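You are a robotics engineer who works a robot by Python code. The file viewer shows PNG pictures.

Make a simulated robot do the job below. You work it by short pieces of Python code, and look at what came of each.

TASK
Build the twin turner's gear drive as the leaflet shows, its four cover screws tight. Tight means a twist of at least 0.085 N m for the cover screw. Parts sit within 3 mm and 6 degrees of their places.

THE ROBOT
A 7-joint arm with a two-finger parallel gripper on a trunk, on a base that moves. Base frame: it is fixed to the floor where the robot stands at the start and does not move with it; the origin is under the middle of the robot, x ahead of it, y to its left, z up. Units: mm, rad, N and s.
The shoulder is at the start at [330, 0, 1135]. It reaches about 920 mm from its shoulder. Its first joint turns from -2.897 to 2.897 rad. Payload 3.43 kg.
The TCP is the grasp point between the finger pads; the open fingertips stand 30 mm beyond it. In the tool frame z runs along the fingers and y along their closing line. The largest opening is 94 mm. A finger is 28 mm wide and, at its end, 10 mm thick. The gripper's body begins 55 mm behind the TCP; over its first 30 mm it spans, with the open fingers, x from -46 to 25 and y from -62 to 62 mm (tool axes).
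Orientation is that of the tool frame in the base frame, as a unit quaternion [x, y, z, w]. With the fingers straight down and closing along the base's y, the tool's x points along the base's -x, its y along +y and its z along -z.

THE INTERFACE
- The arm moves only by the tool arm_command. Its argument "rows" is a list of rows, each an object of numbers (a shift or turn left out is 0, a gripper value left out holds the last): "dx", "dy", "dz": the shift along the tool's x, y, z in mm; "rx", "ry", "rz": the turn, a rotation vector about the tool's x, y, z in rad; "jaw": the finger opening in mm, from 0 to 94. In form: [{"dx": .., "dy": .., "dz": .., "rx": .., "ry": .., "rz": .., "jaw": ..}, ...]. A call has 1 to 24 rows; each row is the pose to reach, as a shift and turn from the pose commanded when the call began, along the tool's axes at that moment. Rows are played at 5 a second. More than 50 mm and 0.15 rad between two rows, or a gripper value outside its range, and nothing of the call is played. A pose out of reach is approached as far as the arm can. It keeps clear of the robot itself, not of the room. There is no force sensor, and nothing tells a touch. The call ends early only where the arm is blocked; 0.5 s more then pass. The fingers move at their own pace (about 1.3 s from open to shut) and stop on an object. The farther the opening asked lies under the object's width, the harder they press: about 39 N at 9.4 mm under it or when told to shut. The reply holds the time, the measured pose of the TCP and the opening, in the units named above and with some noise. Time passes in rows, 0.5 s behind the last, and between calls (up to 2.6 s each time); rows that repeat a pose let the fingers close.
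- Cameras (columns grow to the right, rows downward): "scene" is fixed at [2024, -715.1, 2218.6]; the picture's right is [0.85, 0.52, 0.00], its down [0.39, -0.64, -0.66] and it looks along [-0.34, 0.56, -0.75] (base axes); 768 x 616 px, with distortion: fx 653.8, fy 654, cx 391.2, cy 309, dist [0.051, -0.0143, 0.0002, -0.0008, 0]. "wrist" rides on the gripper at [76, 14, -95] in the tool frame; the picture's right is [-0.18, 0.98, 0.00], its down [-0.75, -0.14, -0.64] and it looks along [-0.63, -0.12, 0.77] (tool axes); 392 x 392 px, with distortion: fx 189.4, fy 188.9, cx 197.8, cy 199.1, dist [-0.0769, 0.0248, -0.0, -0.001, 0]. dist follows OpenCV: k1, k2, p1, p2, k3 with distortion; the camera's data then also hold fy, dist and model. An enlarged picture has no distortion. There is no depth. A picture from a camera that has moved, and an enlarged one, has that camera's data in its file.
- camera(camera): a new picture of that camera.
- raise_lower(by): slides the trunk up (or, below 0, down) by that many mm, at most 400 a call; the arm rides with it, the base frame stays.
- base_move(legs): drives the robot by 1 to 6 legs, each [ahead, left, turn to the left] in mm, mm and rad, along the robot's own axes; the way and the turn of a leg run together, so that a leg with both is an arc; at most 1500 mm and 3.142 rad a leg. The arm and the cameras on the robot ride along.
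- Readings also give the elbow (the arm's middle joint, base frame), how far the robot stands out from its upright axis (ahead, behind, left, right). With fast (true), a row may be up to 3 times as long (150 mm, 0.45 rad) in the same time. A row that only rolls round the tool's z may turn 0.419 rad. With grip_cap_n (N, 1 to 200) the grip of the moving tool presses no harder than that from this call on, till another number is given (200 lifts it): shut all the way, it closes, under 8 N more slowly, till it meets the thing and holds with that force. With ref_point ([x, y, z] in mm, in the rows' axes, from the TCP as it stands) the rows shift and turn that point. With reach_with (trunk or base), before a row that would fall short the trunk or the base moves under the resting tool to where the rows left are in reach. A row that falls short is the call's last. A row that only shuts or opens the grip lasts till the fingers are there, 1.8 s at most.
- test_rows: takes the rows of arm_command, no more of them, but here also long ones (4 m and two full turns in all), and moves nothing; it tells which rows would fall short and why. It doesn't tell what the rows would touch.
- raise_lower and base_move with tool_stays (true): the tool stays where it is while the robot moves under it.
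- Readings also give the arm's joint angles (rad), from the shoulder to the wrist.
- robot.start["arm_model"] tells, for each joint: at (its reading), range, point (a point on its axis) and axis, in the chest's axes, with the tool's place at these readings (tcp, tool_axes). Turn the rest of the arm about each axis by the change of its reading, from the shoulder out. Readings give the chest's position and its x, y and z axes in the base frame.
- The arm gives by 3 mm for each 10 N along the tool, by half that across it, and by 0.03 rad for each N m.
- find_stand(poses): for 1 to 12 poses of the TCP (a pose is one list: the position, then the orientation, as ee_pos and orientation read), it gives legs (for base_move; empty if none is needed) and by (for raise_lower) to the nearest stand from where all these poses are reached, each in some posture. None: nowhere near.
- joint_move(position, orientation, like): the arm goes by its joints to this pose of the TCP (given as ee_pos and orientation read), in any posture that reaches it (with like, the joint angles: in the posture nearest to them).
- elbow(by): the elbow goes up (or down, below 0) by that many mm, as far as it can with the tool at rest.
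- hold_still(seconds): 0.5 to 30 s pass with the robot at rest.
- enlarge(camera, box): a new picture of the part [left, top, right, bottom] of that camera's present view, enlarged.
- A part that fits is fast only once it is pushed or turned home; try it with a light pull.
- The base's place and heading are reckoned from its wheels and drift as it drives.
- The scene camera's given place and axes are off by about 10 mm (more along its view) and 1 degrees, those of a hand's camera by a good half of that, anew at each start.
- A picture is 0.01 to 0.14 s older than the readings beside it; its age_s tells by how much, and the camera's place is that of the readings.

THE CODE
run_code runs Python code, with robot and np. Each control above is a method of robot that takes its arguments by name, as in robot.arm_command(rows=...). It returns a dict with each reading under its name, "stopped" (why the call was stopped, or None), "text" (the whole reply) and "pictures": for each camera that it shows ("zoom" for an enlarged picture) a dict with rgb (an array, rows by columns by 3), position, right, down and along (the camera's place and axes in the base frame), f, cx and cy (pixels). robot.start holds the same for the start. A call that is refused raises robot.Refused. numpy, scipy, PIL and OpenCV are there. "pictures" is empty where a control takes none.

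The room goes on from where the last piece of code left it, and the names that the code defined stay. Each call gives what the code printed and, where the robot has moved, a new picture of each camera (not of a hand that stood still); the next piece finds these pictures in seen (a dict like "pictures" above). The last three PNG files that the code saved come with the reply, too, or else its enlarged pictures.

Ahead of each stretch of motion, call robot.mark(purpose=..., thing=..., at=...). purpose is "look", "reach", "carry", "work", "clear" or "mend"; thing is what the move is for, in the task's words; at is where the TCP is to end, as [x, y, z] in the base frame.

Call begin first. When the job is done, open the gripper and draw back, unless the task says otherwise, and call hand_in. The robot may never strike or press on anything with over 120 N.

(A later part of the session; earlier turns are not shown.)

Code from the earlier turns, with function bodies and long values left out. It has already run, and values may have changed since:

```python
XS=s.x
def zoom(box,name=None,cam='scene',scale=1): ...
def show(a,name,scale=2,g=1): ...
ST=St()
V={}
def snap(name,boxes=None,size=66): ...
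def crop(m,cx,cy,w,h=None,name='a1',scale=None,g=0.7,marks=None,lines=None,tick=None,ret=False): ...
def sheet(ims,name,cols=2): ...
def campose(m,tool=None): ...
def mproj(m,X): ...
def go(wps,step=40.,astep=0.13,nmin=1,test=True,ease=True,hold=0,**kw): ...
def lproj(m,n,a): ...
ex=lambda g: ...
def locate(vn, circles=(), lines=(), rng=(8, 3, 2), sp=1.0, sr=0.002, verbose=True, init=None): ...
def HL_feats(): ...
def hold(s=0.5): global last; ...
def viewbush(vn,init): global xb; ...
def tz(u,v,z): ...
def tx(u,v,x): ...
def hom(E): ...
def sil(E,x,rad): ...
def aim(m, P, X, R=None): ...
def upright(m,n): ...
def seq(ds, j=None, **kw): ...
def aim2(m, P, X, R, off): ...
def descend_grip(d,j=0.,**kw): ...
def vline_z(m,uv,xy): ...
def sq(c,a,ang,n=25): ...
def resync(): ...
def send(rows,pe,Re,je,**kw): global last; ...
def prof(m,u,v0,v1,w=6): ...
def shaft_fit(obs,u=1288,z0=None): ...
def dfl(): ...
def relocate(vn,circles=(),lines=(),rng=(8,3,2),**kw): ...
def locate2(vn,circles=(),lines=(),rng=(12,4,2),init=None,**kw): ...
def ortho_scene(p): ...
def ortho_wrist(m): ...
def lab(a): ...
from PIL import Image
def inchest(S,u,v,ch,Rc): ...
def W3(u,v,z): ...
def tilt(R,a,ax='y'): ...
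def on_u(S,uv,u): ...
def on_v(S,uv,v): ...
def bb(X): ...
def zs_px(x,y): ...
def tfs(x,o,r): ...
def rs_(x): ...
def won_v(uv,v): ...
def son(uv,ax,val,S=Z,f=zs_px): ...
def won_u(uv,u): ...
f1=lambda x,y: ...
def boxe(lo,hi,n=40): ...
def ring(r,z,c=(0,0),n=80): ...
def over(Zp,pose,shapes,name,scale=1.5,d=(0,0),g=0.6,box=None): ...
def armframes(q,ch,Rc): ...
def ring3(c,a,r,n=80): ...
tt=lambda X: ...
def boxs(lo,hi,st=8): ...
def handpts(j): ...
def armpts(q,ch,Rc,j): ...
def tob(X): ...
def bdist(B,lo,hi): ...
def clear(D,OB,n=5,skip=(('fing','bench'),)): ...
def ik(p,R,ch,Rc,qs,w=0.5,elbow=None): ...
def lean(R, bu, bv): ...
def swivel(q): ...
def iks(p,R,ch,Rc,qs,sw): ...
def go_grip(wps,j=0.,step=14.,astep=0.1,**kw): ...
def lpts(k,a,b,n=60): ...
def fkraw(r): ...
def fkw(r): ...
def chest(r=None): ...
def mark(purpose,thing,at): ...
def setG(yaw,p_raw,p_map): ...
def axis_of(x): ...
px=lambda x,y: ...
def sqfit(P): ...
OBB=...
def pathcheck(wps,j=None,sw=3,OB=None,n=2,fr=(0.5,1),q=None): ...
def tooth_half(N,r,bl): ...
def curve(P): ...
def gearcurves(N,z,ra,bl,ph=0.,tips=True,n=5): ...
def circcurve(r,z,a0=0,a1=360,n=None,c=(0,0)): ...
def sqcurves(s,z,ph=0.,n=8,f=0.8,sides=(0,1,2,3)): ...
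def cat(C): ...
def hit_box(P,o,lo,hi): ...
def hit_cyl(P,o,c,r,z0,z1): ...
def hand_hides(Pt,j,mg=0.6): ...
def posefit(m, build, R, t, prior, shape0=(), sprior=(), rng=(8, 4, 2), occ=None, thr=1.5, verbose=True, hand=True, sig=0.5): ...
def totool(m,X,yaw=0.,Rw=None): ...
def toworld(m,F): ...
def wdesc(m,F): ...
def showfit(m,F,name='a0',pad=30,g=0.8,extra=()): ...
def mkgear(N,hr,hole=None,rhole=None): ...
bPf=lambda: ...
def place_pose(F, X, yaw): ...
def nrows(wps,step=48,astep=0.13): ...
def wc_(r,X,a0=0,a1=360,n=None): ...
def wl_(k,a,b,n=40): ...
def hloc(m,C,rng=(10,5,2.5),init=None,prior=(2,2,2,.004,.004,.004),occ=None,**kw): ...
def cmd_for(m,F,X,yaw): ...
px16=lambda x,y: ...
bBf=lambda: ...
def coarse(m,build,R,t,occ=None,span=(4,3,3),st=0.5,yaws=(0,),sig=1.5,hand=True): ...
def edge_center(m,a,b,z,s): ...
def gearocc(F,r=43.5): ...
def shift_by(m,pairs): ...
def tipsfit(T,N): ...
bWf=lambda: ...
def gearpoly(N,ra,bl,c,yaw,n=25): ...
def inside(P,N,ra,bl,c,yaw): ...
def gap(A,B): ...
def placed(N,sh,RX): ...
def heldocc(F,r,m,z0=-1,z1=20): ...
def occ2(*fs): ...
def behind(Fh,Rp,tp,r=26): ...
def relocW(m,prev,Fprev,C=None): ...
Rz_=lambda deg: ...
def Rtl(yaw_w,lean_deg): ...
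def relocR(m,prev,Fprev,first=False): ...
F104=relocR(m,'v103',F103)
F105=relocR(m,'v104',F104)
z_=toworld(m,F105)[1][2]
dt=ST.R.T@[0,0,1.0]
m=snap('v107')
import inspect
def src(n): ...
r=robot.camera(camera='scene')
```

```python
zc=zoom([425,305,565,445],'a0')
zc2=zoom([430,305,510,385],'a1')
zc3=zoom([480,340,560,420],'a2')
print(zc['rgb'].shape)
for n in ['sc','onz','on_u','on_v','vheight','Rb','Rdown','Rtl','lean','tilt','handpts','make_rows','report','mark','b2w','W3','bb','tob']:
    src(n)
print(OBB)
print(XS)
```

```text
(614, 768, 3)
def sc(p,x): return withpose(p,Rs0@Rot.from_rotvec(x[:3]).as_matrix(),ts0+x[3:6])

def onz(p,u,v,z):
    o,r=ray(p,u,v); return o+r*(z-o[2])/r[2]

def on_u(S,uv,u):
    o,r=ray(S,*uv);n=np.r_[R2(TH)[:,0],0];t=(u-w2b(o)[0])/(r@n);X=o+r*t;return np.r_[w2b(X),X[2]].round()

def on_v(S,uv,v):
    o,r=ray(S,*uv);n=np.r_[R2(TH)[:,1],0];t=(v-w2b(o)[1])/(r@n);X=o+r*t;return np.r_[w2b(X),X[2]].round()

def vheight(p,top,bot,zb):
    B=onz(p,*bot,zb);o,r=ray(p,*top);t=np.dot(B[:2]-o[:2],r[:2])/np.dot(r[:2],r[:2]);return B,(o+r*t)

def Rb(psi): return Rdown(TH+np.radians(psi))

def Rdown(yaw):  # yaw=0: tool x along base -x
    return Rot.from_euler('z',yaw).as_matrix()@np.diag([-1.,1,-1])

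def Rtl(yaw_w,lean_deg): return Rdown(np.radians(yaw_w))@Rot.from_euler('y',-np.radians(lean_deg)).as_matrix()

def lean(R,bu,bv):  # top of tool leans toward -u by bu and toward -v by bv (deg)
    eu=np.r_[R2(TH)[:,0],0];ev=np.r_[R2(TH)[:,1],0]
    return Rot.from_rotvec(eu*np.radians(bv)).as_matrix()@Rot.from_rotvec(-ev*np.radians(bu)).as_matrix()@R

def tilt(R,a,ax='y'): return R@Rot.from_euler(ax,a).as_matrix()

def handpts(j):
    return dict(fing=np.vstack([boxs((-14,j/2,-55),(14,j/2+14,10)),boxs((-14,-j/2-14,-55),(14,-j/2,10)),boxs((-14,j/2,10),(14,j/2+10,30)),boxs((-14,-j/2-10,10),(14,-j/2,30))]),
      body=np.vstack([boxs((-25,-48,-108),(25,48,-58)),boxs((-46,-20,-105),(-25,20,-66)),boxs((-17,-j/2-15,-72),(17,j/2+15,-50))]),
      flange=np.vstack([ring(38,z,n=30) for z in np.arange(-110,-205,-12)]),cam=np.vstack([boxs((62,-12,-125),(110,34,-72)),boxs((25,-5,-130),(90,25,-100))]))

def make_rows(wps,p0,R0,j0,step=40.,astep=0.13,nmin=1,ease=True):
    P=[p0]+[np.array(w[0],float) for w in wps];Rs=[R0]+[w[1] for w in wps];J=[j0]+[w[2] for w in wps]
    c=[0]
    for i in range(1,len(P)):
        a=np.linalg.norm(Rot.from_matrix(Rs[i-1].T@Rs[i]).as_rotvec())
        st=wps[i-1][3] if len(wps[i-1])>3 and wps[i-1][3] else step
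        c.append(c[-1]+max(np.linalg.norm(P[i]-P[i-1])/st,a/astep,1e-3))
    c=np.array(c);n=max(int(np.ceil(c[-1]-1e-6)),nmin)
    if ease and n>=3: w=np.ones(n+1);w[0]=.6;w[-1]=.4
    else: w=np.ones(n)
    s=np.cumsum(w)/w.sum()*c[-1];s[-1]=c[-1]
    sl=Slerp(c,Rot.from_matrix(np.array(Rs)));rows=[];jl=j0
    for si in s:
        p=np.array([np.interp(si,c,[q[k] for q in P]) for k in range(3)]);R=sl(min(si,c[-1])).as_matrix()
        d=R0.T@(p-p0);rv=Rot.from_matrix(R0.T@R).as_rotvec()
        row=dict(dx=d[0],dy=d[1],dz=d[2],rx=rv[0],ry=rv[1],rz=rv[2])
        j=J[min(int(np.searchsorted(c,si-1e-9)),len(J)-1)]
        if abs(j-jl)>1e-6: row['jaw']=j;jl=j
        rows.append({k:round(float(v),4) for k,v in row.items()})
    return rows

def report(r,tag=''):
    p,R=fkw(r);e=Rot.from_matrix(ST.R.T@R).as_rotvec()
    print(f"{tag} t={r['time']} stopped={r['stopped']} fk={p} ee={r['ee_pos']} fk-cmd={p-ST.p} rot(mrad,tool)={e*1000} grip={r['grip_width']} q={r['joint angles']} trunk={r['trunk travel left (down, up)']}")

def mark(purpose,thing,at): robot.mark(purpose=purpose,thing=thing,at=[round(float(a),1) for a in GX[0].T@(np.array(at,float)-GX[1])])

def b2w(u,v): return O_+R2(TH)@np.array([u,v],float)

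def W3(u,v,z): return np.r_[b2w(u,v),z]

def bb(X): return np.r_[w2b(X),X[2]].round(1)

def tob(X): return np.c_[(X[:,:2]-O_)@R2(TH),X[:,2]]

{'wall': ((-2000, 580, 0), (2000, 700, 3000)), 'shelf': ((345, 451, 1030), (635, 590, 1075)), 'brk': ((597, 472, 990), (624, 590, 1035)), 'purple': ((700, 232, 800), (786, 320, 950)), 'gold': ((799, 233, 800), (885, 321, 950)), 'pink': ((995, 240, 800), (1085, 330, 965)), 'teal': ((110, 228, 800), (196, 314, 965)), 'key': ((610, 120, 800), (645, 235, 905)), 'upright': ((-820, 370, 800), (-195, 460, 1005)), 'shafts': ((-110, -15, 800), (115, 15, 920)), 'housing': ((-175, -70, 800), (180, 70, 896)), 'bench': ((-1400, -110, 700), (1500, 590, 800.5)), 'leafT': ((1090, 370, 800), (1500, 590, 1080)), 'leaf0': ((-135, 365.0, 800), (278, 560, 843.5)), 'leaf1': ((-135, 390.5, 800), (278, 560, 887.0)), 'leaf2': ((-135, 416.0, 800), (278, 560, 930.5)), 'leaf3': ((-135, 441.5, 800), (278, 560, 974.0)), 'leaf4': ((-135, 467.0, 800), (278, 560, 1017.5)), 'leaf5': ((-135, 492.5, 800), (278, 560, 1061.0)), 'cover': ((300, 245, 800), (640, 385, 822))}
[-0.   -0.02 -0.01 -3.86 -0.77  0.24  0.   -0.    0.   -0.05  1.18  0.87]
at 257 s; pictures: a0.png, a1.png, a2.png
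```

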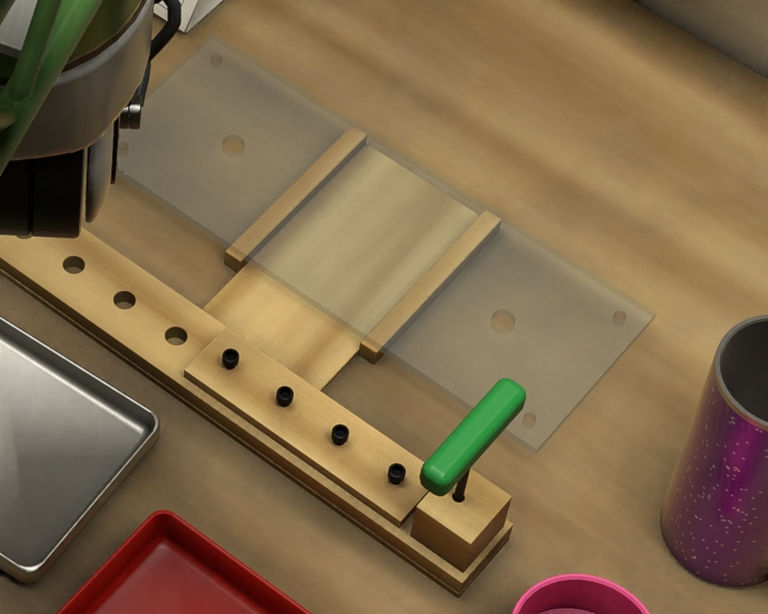

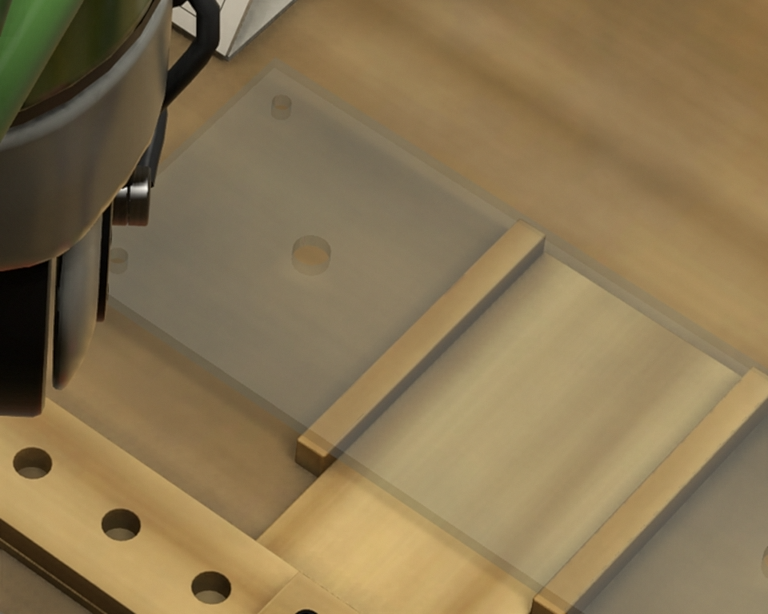

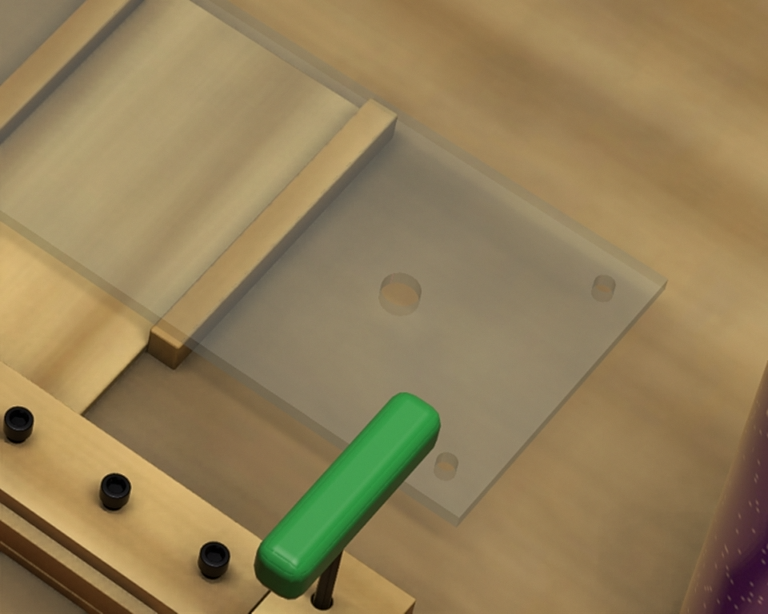

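```python
import os
print(sorted(os.listdir('.')))
pics=[k for k,v in globals().items() if isinstance(v,dict) and 'rgb' in v]
print(pics)
for k,m in V.items():
    if 'fk' in m:
        print(k,bb(m['fk'][0]),m.get('stand'),end=' | ')
```

```text
['.link', '.mark', '.new', '.shown', 'a0.png', 'a1.png', 'a2.png', 'a3.png', 'house.png', 'l1.png', 'l2.png', 'l3.png', 'leaf.png', 'now.json', 'pics', 'printed.txt', 'rack.png', 's.png', 's1.png', 'w.png', 'w1.png', 'w2.png']
['v', 'p', 'z1', 'z2', 'z3', 'S0', 'W0', 'zw', 'zw2', 'zs', 'zf', 'zg', 'Sc', 'z2c', 'z3c', 'zc', 'zr', 'zk', 'zh', 'zp', 'zl', 'fL', 'fR', 'fA', 'm', 'mm', 'Snow', 'S0c', 'S1c', 'zH', 'zM', 'Z', 'pz', 'ZG', 'm2', 'zW', 'ZW', 'zP', 'ZP_', 'ZH', 'm74', 'm69', 'zW2', 'zW1', 'zc2', 'zc3']
v0 [ 684.5 -182.  1029.7] 1 | v1 [776.8  73.3 967.9] 1 | v2 [810.  137.1 884.7] 1 | v2b [810.  137.1 884.7] 1 | v3 [814.6 137.4 843.5] 1 | v4 [814.6 139.5 842.3] 1 | v5 [ 364.    78.7 1010.8] 1 | v6 [103.7  -6.9 946.5] 1 | v7 [111.6  -4.6 903.8] 1 | v8 [105.2  -3.7 904.6] 1 | v9 [109.7  -2.6 897.7] 1 | v10 [103.8  -2.8 901.1] 1 | v11 [ 94.1  -2.8 898.2] 1 | v12 [ 94.1  -1.7 896.1] 1 | v13 [-72.3 133.4 924.2] 1 | v14 [-69.9 134.7 838.6] 1 | v15 [-70.7 134.4 838.5] 1 | v16 [-97.5   4.3 908.9] 1 | v17 [-95.3   5.7 901.1] 1 | v18 [-97.5   7.3 901.8] 1 | v19 [-97.4   7.  900.4] 1 | v20 [-96.8   5.9 899.2] 1 | v21 [-97.2   5.8 894.3] 1 | v22 [317.5 161.6 885.8] 1 | v23 [316.  162.5 862.3] 1 | v24 [ 43.6  -1.7 929.1] 1 | v25 [ 39.    0.7 917.2] 1 | v26 [ 38.8   0.4 915.3] 1 | v27 [ 39.7  -0.6 908.3] 1 | v28 [ 39.9  -0.2 905.7] 1 | v29 [ 39.3  -0.4 906.8] 1 | v30 [355.5 162.3 888. ] 1 | v31 [356.1 163.1 861.7] 1 | v32 [-32.8   2.4 926. ] 1 | v33 [-34.9   4.3 919.8] 1 | v34 [-35.    4.1 914.9] 1 | v35 [-35.3   4.3 906.4] 1 | v36 [ 14.3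 137.8 858.2] 1 | v37 [ 16.1 136.1 833.2] 1 | v38 [-34.9   3.6 930.2] 1 | v39 [-32.7   3.9 919.4] 1 | v40 [-32.6   4.2 895.3] 1 | v41 [397.1 162.2 910.8] 1 | v42 [393.1 162.1 864.3] 1 | v43 [131.2  52.7 940.6] 1 | v44 [103.9  -3.6 929. ] 1 | v45 [103.4  -2.6 909.6] 1 | v46 [103.8  -1.5 909.3] 1 | v47 [430.8 160.3 913.7] 1 | v48 [437.4 160.7 863. ] 1 | v49 [-96.6   5.9 930.8] 1 | v50 [-92.3   6.4 924. ] 1 | v51 [-91.5   6.7 907.8] 1 | v52 [ 789.7   86.1 1113.6] 1 | v53 [ 790.2   85.7 1112.9] 1 | v54 [ 835.7   89.6 1291.1] 1 | v55 [ 609.8   87.1 1238.9] 1 | v56 [-1169.9   293.2  1239.7] 2 | v57 [-816.4  425.6 1247.2] 2 | tmp [-816.4  425.6 1247.2] 2 | v58 [-712.5  476.5 1247.5] 4 | v59 [-512.1  516.5 1041.1] 4 | v60 [-495.   517.4  867.4] 4 | v61 [-487.   522.8  830.9] 4 | v62 [-1137.3     5.9  1090.8] 4 | v63 [  75.1   -5.6 1091.1] 5 | v64 [ 40.3  -2.  933.2] 6 | v65 [ 42.3  -1.3 918.6] 6 | v66 [ 42.8  -0.8 896.2] 6 | v67 [802.2 440.8 886.3] 6 | v68 [806.  436.2 840.5] 6 | v69 [  5.5   2.  941.3] 6 | v70 [  6.3   2.8 927.1] 6 | v71 [  6.7   1.3 911.7] 6 | v72 [ 26.8 263.5 871.7] 6 | v73 [ 28.  264.3 839. ] 6 | v74 [103.5  -1.5 965.6] 6 | v75 [ 25.2 212.1 866.1] 6 | v76 [ 27.3 211.5 844.6] 6 | v77 [ 27.8 213.  832. ] 6 | v78 [ 28.1 213.1 844. ] 6 | v79 [105.5  -3.3 956.9] 6 | v80 [107.   -2.8 939.1] 6 | v81 [106.3  -4.1 919.2] 6 | v82 [106.1  -2.8 903.3] 6 | v83 [106.   -4.6 957.5] 6 | v84 [-115.9  279.8  858.8] 6 | v85 [-115.5  279.4  831.2] 6 | v86 [-94.4   6.3 956.4] 6 | v87 [-93.    4.9 938.8] 6 | v88 [-93.2   3.6 916.9] 6 | v89 [-93.2   4.3 902.1] 6 | v90 [-94.1   4.4 960.4] 6 | v91 [892.5 409.1 966.9] 6 | v92 [905.  411.1 849.3] 6 | v93 [901.8 411.3 831.2] 6 | v94 [-34.4   1.6 932.1] 6 | v95 [-31.9   2.4 915.4] 6 | v96 [-32.7   1.6 915.5] 6 | v97 [-33.    1.1 911. ]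 6 | v98 [-33.6   2.1 903.6] 6 | v99 [-33.3   1.1 961.2] 6 | v100 [651.4 431.9 862. ] 6 | v101 [655.3 441.1 833.7] 6 | v102 [ 38.1   0.1 930.8] 6 | v103 [ 39.7  -2.  922.2] 6 | v104 [ 40.1  -1.2 919. ] 6 | v105 [ 38.9  -0.6 911.9] 6 | v106 [ 39.2  -0.9 904.1] 6 | v107 [ 38.6   1.2 966.4] 6 |
at 257 s; pictures: none, as the robot has not moved
```

View leaf.png

```text
The path leaf.png is not an absolute path, it should start with `/`. Maybe you meant /leaf.png?
```

```python
print(os.getcwd())
ims=[Image.open(n+'.png') for n in ('l1','l2','l3')]
for i,im in enumerate(ims): im.save(f'a{i}.png');print(im.size)
```

```text
/workdir/runs/start0
(768, 614)
(768, 614)
(768, 614)
at 257 s; pictures: a0.png, a1.png, a2.png
```

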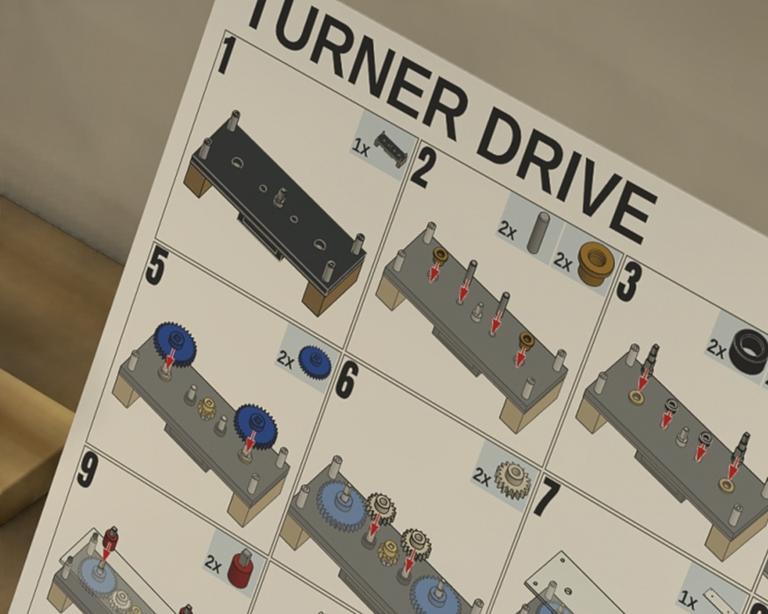

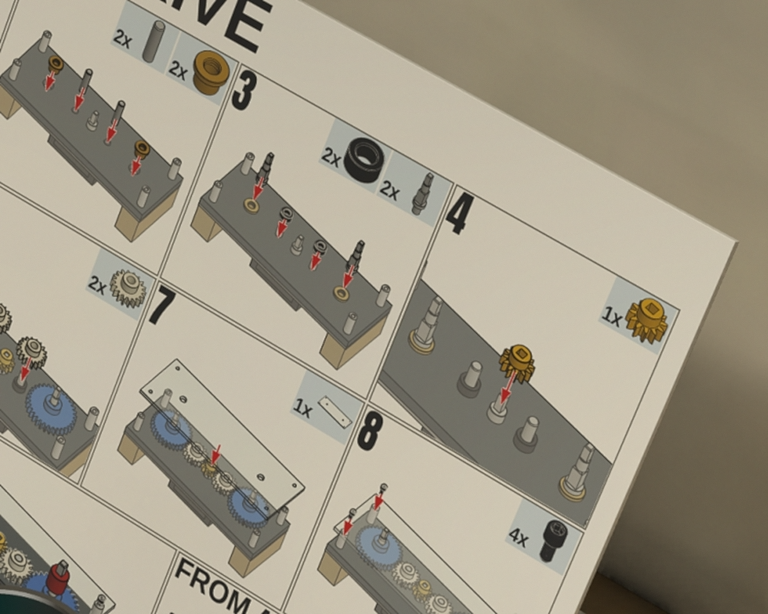

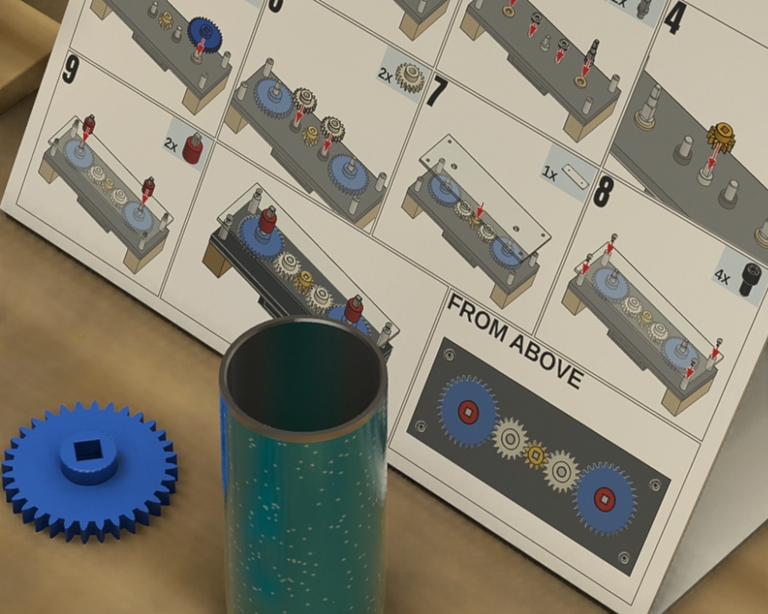

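```python
def covpts(z=818):
    return np.array([W3(u,v,z) for u,v in [(305,250),(632,250),(632,375),(305,375)]])
for k,m in V.items():
    if 'fk' not in m: continue
    try:
        P=np.array([mproj(m,X) for X in covpts()])
        d=[(X-m['position'])@m['along'] for X in covpts()]
        H,Wd=m['rgb'].shape[:2]
        ins=[(0<p[0]<Wd and 0<p[1]<H and dd>0) for p,dd in zip(P,d)]
        if any(ins): print(k,m['rgb'].shape,bb(m['position']),P.round().astype(int).tolist(),ins)
    except Exception as e: print(k,'ERR',e)
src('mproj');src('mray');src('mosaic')
```

```text
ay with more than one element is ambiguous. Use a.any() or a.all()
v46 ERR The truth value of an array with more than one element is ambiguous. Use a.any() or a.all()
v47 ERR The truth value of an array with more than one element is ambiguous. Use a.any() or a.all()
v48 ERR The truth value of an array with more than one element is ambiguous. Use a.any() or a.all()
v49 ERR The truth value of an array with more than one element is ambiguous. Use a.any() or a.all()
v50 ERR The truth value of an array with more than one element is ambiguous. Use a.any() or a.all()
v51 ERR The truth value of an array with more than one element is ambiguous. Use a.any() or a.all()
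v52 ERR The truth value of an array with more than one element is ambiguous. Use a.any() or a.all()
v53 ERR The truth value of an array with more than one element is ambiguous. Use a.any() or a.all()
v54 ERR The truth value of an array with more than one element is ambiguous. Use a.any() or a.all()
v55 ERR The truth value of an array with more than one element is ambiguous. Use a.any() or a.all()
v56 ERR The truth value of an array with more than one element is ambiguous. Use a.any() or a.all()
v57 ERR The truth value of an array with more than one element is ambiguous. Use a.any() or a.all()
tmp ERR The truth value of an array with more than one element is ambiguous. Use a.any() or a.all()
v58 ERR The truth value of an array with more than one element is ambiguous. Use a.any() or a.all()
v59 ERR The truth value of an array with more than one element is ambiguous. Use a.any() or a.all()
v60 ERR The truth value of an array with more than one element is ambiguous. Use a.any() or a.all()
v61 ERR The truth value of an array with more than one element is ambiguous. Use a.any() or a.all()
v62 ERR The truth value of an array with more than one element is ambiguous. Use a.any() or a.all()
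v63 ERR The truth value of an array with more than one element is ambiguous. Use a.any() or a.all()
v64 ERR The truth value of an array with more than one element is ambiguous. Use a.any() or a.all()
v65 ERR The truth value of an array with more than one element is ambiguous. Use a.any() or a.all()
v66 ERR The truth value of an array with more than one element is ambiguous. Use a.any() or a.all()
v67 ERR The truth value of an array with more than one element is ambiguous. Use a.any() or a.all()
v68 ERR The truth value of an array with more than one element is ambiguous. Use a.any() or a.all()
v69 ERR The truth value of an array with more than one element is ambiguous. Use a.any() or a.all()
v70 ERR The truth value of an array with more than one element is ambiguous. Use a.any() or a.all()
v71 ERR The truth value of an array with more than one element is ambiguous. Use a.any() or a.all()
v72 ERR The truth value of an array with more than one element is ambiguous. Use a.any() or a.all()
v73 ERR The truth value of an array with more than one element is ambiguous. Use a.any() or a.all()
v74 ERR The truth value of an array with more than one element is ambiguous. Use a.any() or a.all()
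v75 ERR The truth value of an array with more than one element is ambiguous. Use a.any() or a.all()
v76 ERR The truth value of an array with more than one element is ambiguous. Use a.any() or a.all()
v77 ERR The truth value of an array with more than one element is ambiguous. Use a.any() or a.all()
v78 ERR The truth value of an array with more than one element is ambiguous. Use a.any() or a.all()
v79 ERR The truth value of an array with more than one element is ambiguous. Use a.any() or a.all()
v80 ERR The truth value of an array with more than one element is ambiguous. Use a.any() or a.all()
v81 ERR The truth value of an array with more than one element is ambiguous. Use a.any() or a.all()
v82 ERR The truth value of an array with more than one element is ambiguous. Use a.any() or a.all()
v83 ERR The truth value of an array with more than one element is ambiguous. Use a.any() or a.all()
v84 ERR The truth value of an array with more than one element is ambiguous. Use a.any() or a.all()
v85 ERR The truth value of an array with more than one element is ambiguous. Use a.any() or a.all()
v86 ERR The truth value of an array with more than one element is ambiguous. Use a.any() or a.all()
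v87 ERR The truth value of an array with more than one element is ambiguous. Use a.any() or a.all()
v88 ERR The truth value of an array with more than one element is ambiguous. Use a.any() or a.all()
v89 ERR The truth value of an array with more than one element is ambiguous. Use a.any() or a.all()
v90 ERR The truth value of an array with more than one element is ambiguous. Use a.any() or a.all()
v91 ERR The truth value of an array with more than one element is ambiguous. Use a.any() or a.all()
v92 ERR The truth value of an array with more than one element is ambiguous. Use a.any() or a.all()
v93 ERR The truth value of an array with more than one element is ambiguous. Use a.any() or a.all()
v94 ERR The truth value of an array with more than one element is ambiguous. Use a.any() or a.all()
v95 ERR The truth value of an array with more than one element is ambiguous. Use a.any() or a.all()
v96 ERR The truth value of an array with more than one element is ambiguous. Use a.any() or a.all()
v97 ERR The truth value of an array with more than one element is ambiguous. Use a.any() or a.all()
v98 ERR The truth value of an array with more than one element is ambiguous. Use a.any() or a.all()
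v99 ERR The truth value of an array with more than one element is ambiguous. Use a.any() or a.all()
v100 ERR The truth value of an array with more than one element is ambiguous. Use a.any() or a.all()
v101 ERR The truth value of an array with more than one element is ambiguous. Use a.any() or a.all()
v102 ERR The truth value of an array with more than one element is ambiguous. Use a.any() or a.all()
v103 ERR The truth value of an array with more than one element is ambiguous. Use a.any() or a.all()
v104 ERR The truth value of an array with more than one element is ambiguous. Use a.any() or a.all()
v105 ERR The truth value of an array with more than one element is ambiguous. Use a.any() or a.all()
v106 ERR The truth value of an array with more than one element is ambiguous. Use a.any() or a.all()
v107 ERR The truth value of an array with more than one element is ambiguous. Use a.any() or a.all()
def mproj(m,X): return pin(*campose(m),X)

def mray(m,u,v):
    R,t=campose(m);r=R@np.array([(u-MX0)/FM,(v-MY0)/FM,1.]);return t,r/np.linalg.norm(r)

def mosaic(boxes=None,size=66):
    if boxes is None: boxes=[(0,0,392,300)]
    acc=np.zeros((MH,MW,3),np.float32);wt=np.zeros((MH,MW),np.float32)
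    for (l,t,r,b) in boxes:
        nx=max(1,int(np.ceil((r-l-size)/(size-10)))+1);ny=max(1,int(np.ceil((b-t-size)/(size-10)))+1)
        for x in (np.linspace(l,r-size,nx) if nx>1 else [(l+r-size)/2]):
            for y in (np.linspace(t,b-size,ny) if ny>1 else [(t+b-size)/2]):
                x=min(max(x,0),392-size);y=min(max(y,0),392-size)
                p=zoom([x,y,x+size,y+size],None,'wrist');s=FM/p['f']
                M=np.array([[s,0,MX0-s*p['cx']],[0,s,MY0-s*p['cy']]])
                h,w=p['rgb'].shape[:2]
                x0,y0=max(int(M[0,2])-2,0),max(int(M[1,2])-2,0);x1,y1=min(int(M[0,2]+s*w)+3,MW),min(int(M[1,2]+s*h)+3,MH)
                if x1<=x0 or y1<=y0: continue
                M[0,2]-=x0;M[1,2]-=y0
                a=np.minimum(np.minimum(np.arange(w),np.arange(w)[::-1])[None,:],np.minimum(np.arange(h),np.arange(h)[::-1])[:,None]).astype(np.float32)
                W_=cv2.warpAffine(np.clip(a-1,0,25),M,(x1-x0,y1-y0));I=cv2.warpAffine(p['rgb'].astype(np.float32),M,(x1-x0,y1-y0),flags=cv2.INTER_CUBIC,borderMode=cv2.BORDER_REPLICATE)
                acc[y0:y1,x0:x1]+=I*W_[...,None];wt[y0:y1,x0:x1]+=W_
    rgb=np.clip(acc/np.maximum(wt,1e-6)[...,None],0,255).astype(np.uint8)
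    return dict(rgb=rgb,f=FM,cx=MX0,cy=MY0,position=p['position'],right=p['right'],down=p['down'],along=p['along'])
at 257 s; pictures: none, as the robot has not moved
```

```python
for k,m in V.items():
    if 'fk' not in m: continue
    P=mproj(m,covpts());R,t=campose(m)
    d=(covpts()-t)@R[:,2]
    H,Wd=m['rgb'].shape[:2]
    ins=[bool(0<p[0]<Wd and 0<p[1]<H and dd>0 and m['rgb'][int(p[1]),int(p[0])].sum()>0) for p,dd in zip(P,d)]
    if any(ins): print(k,bb(t),P.round().astype(int).tolist(),[int(i) for i in ins])
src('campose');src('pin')
```

```text
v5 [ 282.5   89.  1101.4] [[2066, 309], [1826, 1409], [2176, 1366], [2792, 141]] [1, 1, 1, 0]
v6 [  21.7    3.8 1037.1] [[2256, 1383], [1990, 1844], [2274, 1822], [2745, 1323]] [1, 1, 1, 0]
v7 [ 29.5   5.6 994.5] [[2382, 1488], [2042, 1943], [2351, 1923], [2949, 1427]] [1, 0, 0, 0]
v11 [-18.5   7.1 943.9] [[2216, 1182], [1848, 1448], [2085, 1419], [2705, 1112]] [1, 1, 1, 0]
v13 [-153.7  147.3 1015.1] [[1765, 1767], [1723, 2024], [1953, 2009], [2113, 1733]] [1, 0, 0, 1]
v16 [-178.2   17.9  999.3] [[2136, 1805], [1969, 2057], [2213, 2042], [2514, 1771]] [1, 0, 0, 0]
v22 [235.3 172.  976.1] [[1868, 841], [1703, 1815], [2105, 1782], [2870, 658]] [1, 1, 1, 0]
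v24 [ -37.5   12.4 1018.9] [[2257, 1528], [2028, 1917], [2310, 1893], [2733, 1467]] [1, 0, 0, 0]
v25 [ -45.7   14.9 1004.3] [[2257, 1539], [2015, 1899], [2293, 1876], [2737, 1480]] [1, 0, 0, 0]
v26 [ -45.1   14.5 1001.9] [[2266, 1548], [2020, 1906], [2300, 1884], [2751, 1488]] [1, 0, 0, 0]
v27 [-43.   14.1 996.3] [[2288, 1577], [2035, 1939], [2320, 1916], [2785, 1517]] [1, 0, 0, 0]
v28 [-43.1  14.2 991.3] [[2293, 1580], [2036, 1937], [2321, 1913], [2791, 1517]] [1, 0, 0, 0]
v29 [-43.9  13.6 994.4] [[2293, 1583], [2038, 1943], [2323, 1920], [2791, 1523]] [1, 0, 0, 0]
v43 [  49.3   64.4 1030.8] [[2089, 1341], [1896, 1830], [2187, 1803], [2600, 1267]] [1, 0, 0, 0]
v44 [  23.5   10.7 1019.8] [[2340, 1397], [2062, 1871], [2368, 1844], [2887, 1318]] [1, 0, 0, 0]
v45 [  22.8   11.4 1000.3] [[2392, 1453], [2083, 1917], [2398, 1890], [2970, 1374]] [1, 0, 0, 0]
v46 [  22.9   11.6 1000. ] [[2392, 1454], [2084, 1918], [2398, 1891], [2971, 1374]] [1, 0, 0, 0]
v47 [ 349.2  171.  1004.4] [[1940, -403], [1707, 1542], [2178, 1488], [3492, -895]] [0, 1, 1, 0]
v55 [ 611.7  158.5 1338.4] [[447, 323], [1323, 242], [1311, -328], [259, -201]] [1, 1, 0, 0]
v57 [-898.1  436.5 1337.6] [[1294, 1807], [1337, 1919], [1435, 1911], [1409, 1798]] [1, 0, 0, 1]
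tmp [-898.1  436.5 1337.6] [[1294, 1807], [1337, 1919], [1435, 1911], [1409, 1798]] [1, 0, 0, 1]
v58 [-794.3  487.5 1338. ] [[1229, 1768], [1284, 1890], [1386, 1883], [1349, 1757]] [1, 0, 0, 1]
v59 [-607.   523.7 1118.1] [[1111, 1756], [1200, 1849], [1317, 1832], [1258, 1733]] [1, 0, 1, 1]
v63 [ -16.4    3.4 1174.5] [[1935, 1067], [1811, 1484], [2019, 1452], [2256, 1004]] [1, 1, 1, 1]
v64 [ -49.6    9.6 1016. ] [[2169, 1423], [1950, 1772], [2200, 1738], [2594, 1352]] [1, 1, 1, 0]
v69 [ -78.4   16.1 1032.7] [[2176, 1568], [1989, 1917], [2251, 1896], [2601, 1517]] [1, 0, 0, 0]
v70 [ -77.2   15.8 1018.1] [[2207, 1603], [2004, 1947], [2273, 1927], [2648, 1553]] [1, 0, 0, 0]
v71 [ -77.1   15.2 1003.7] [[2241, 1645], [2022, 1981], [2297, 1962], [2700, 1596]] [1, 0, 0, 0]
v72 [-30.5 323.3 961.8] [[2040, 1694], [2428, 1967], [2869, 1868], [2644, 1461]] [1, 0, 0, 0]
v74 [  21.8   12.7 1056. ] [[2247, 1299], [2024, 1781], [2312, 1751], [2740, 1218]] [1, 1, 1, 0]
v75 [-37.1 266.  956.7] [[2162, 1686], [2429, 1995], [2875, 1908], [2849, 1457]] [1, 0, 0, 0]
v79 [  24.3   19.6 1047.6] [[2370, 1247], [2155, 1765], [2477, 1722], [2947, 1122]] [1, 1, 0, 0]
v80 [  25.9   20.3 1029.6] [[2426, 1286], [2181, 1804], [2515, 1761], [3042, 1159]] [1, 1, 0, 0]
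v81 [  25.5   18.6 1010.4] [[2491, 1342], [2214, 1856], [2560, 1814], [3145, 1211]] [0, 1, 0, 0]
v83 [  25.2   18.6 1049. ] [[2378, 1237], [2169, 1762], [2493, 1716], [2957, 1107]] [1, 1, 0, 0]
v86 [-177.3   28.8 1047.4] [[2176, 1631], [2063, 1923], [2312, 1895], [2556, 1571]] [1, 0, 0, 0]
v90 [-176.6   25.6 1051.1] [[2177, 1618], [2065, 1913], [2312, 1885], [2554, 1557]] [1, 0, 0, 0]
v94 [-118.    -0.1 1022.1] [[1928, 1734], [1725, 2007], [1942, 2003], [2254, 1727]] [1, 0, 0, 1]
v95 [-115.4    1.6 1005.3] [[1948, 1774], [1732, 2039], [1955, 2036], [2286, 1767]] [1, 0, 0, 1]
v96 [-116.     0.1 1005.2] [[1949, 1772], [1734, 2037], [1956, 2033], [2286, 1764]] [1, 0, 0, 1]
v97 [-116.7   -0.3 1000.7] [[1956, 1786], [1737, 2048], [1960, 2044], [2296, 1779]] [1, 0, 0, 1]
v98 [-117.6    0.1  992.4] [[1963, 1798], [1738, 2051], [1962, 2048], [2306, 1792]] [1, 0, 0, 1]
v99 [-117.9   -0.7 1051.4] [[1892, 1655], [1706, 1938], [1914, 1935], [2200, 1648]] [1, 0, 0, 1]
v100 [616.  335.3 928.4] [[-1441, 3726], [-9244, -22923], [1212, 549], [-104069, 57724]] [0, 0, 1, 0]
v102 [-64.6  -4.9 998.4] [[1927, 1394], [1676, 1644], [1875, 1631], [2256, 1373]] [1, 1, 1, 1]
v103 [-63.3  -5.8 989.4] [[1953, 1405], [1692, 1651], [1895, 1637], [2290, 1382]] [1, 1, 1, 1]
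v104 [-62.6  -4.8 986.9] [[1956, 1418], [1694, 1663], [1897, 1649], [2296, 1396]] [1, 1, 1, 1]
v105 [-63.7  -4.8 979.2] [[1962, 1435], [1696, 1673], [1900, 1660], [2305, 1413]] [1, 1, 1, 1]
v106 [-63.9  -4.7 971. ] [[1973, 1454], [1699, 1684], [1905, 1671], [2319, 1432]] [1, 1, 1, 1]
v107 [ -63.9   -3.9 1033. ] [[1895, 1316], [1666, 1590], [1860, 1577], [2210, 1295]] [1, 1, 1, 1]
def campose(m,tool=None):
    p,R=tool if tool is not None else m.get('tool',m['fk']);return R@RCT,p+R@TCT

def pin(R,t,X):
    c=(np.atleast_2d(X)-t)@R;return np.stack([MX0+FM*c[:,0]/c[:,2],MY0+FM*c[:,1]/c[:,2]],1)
at 257 s; pictures: none, as the robot has not moved
```

```python
crop(V['v22'],1950,1300,1100,1300,'a0',scale=0.9)
crop(V['v5'],2000,900,900,1300,'a1',scale=0.9)
crop(V['v55'],900,300,1200,700,'a2',scale=1)
```

```text
at 257 s; pictures: a0.png, a1.png, a2.png
```

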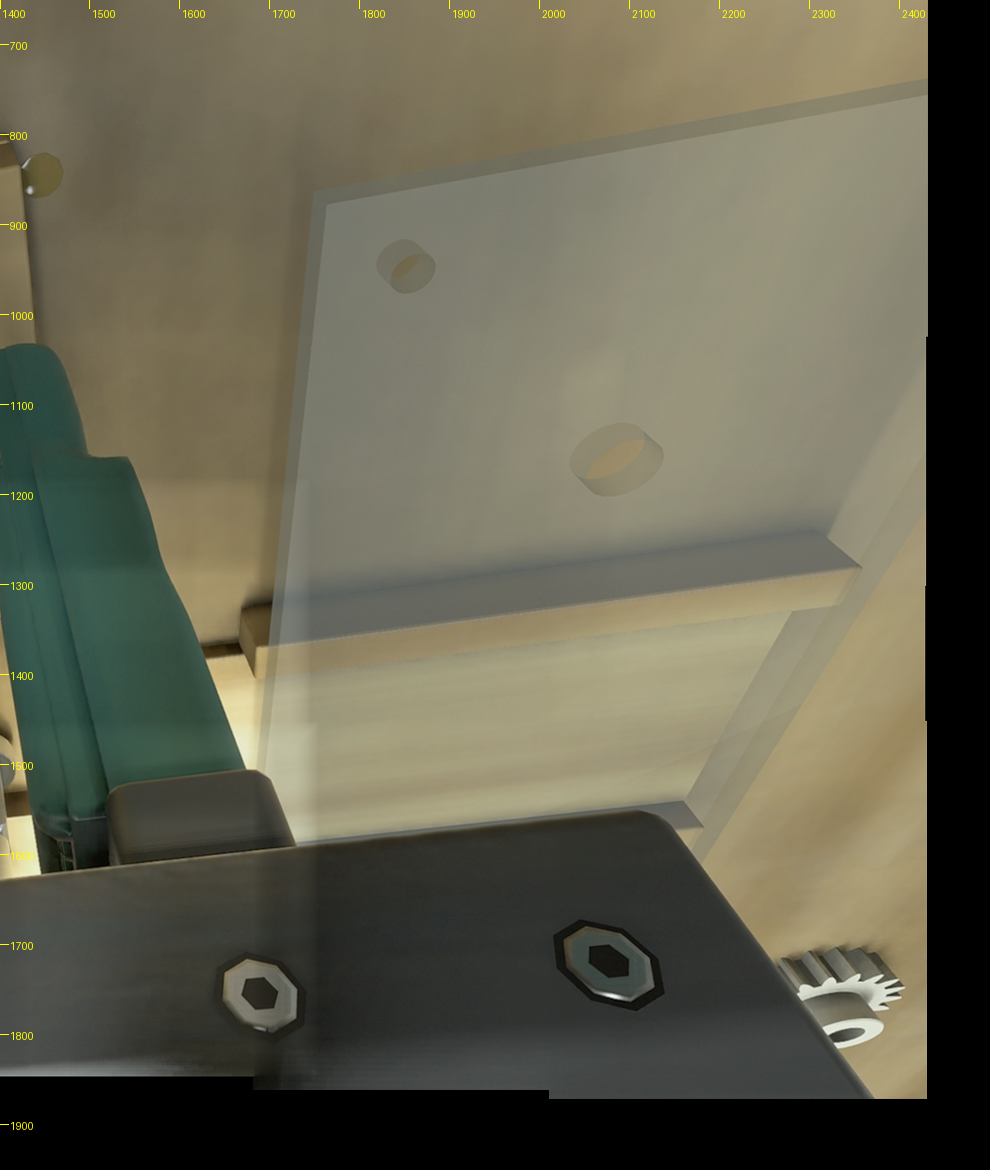

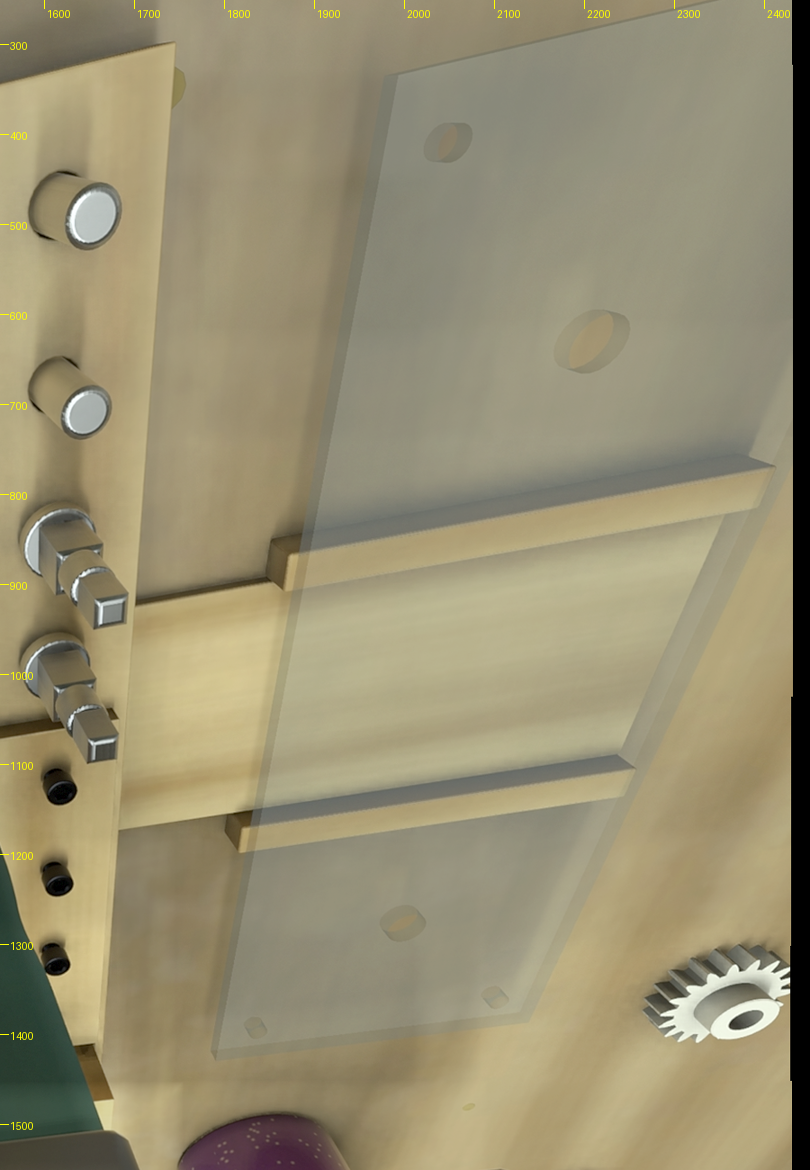

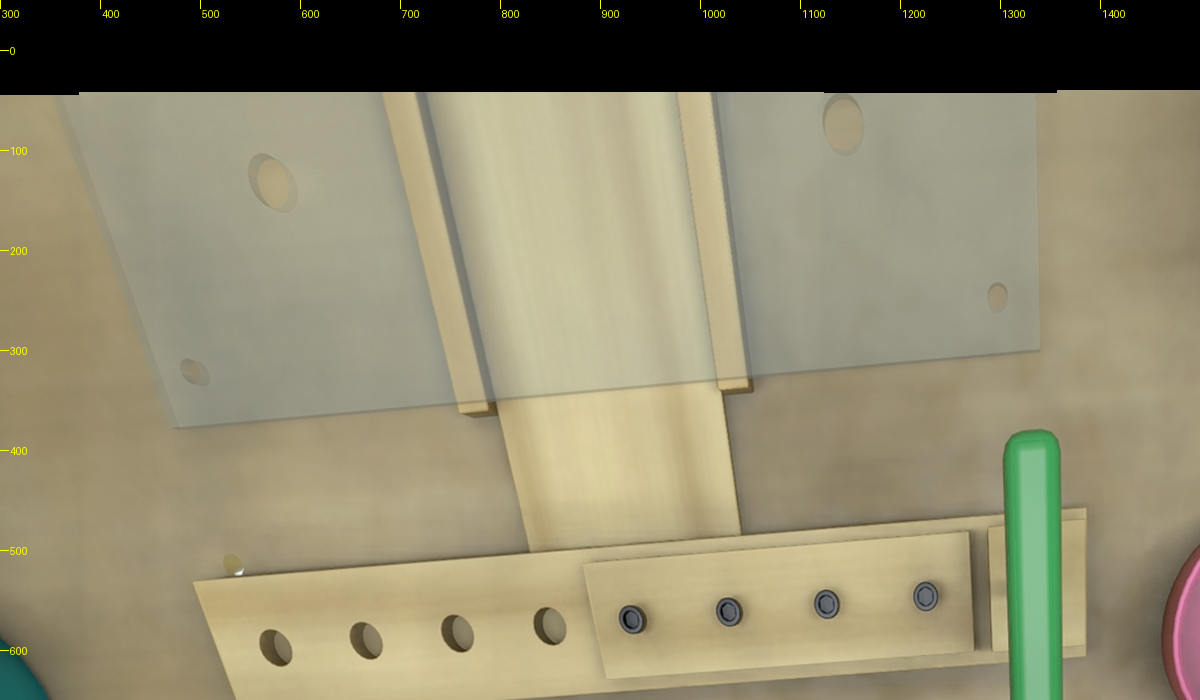

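```python
ims=[crop(V['v22'],1760,880,90,ret=True,scale=5,g='auto'),crop(V['v22'],1690,1360,130,ret=True,scale=3.46,g='auto'),crop(V['v22'],2335,1285,130,ret=True,scale=3.46,g='auto'),
     crop(V['v5'],1985,335,90,ret=True,scale=5,g='auto'),crop(V['v5'],1870,875,90,ret=True,scale=5,g='auto'),crop(V['v5'],2390,785,90,ret=True,scale=5,g='auto')]
sheet(ims,'a0',3)
ims=[crop(V['v5'],1815,1175,90,ret=True,scale=5,g='auto'),crop(V['v5'],1790,1415,90,ret=True,scale=5,g='auto'),crop(V['v5'],2135,1380,90,ret=True,scale=5,g='auto'),
     crop(V['v55'],480,370,90,ret=True,scale=5,g='auto'),crop(V['v55'],780,355,90,ret=True,scale=5,g='auto'),crop(V['v55'],1335,300,90,ret=True,scale=5,g='auto')]
sheet(ims,'a1',3)
crop(V['v100'],1200,500,1800,1000,'a2',scale=0.6)
```

```text
at 257 s; pictures: a0.png, a1.png, a2.png
```

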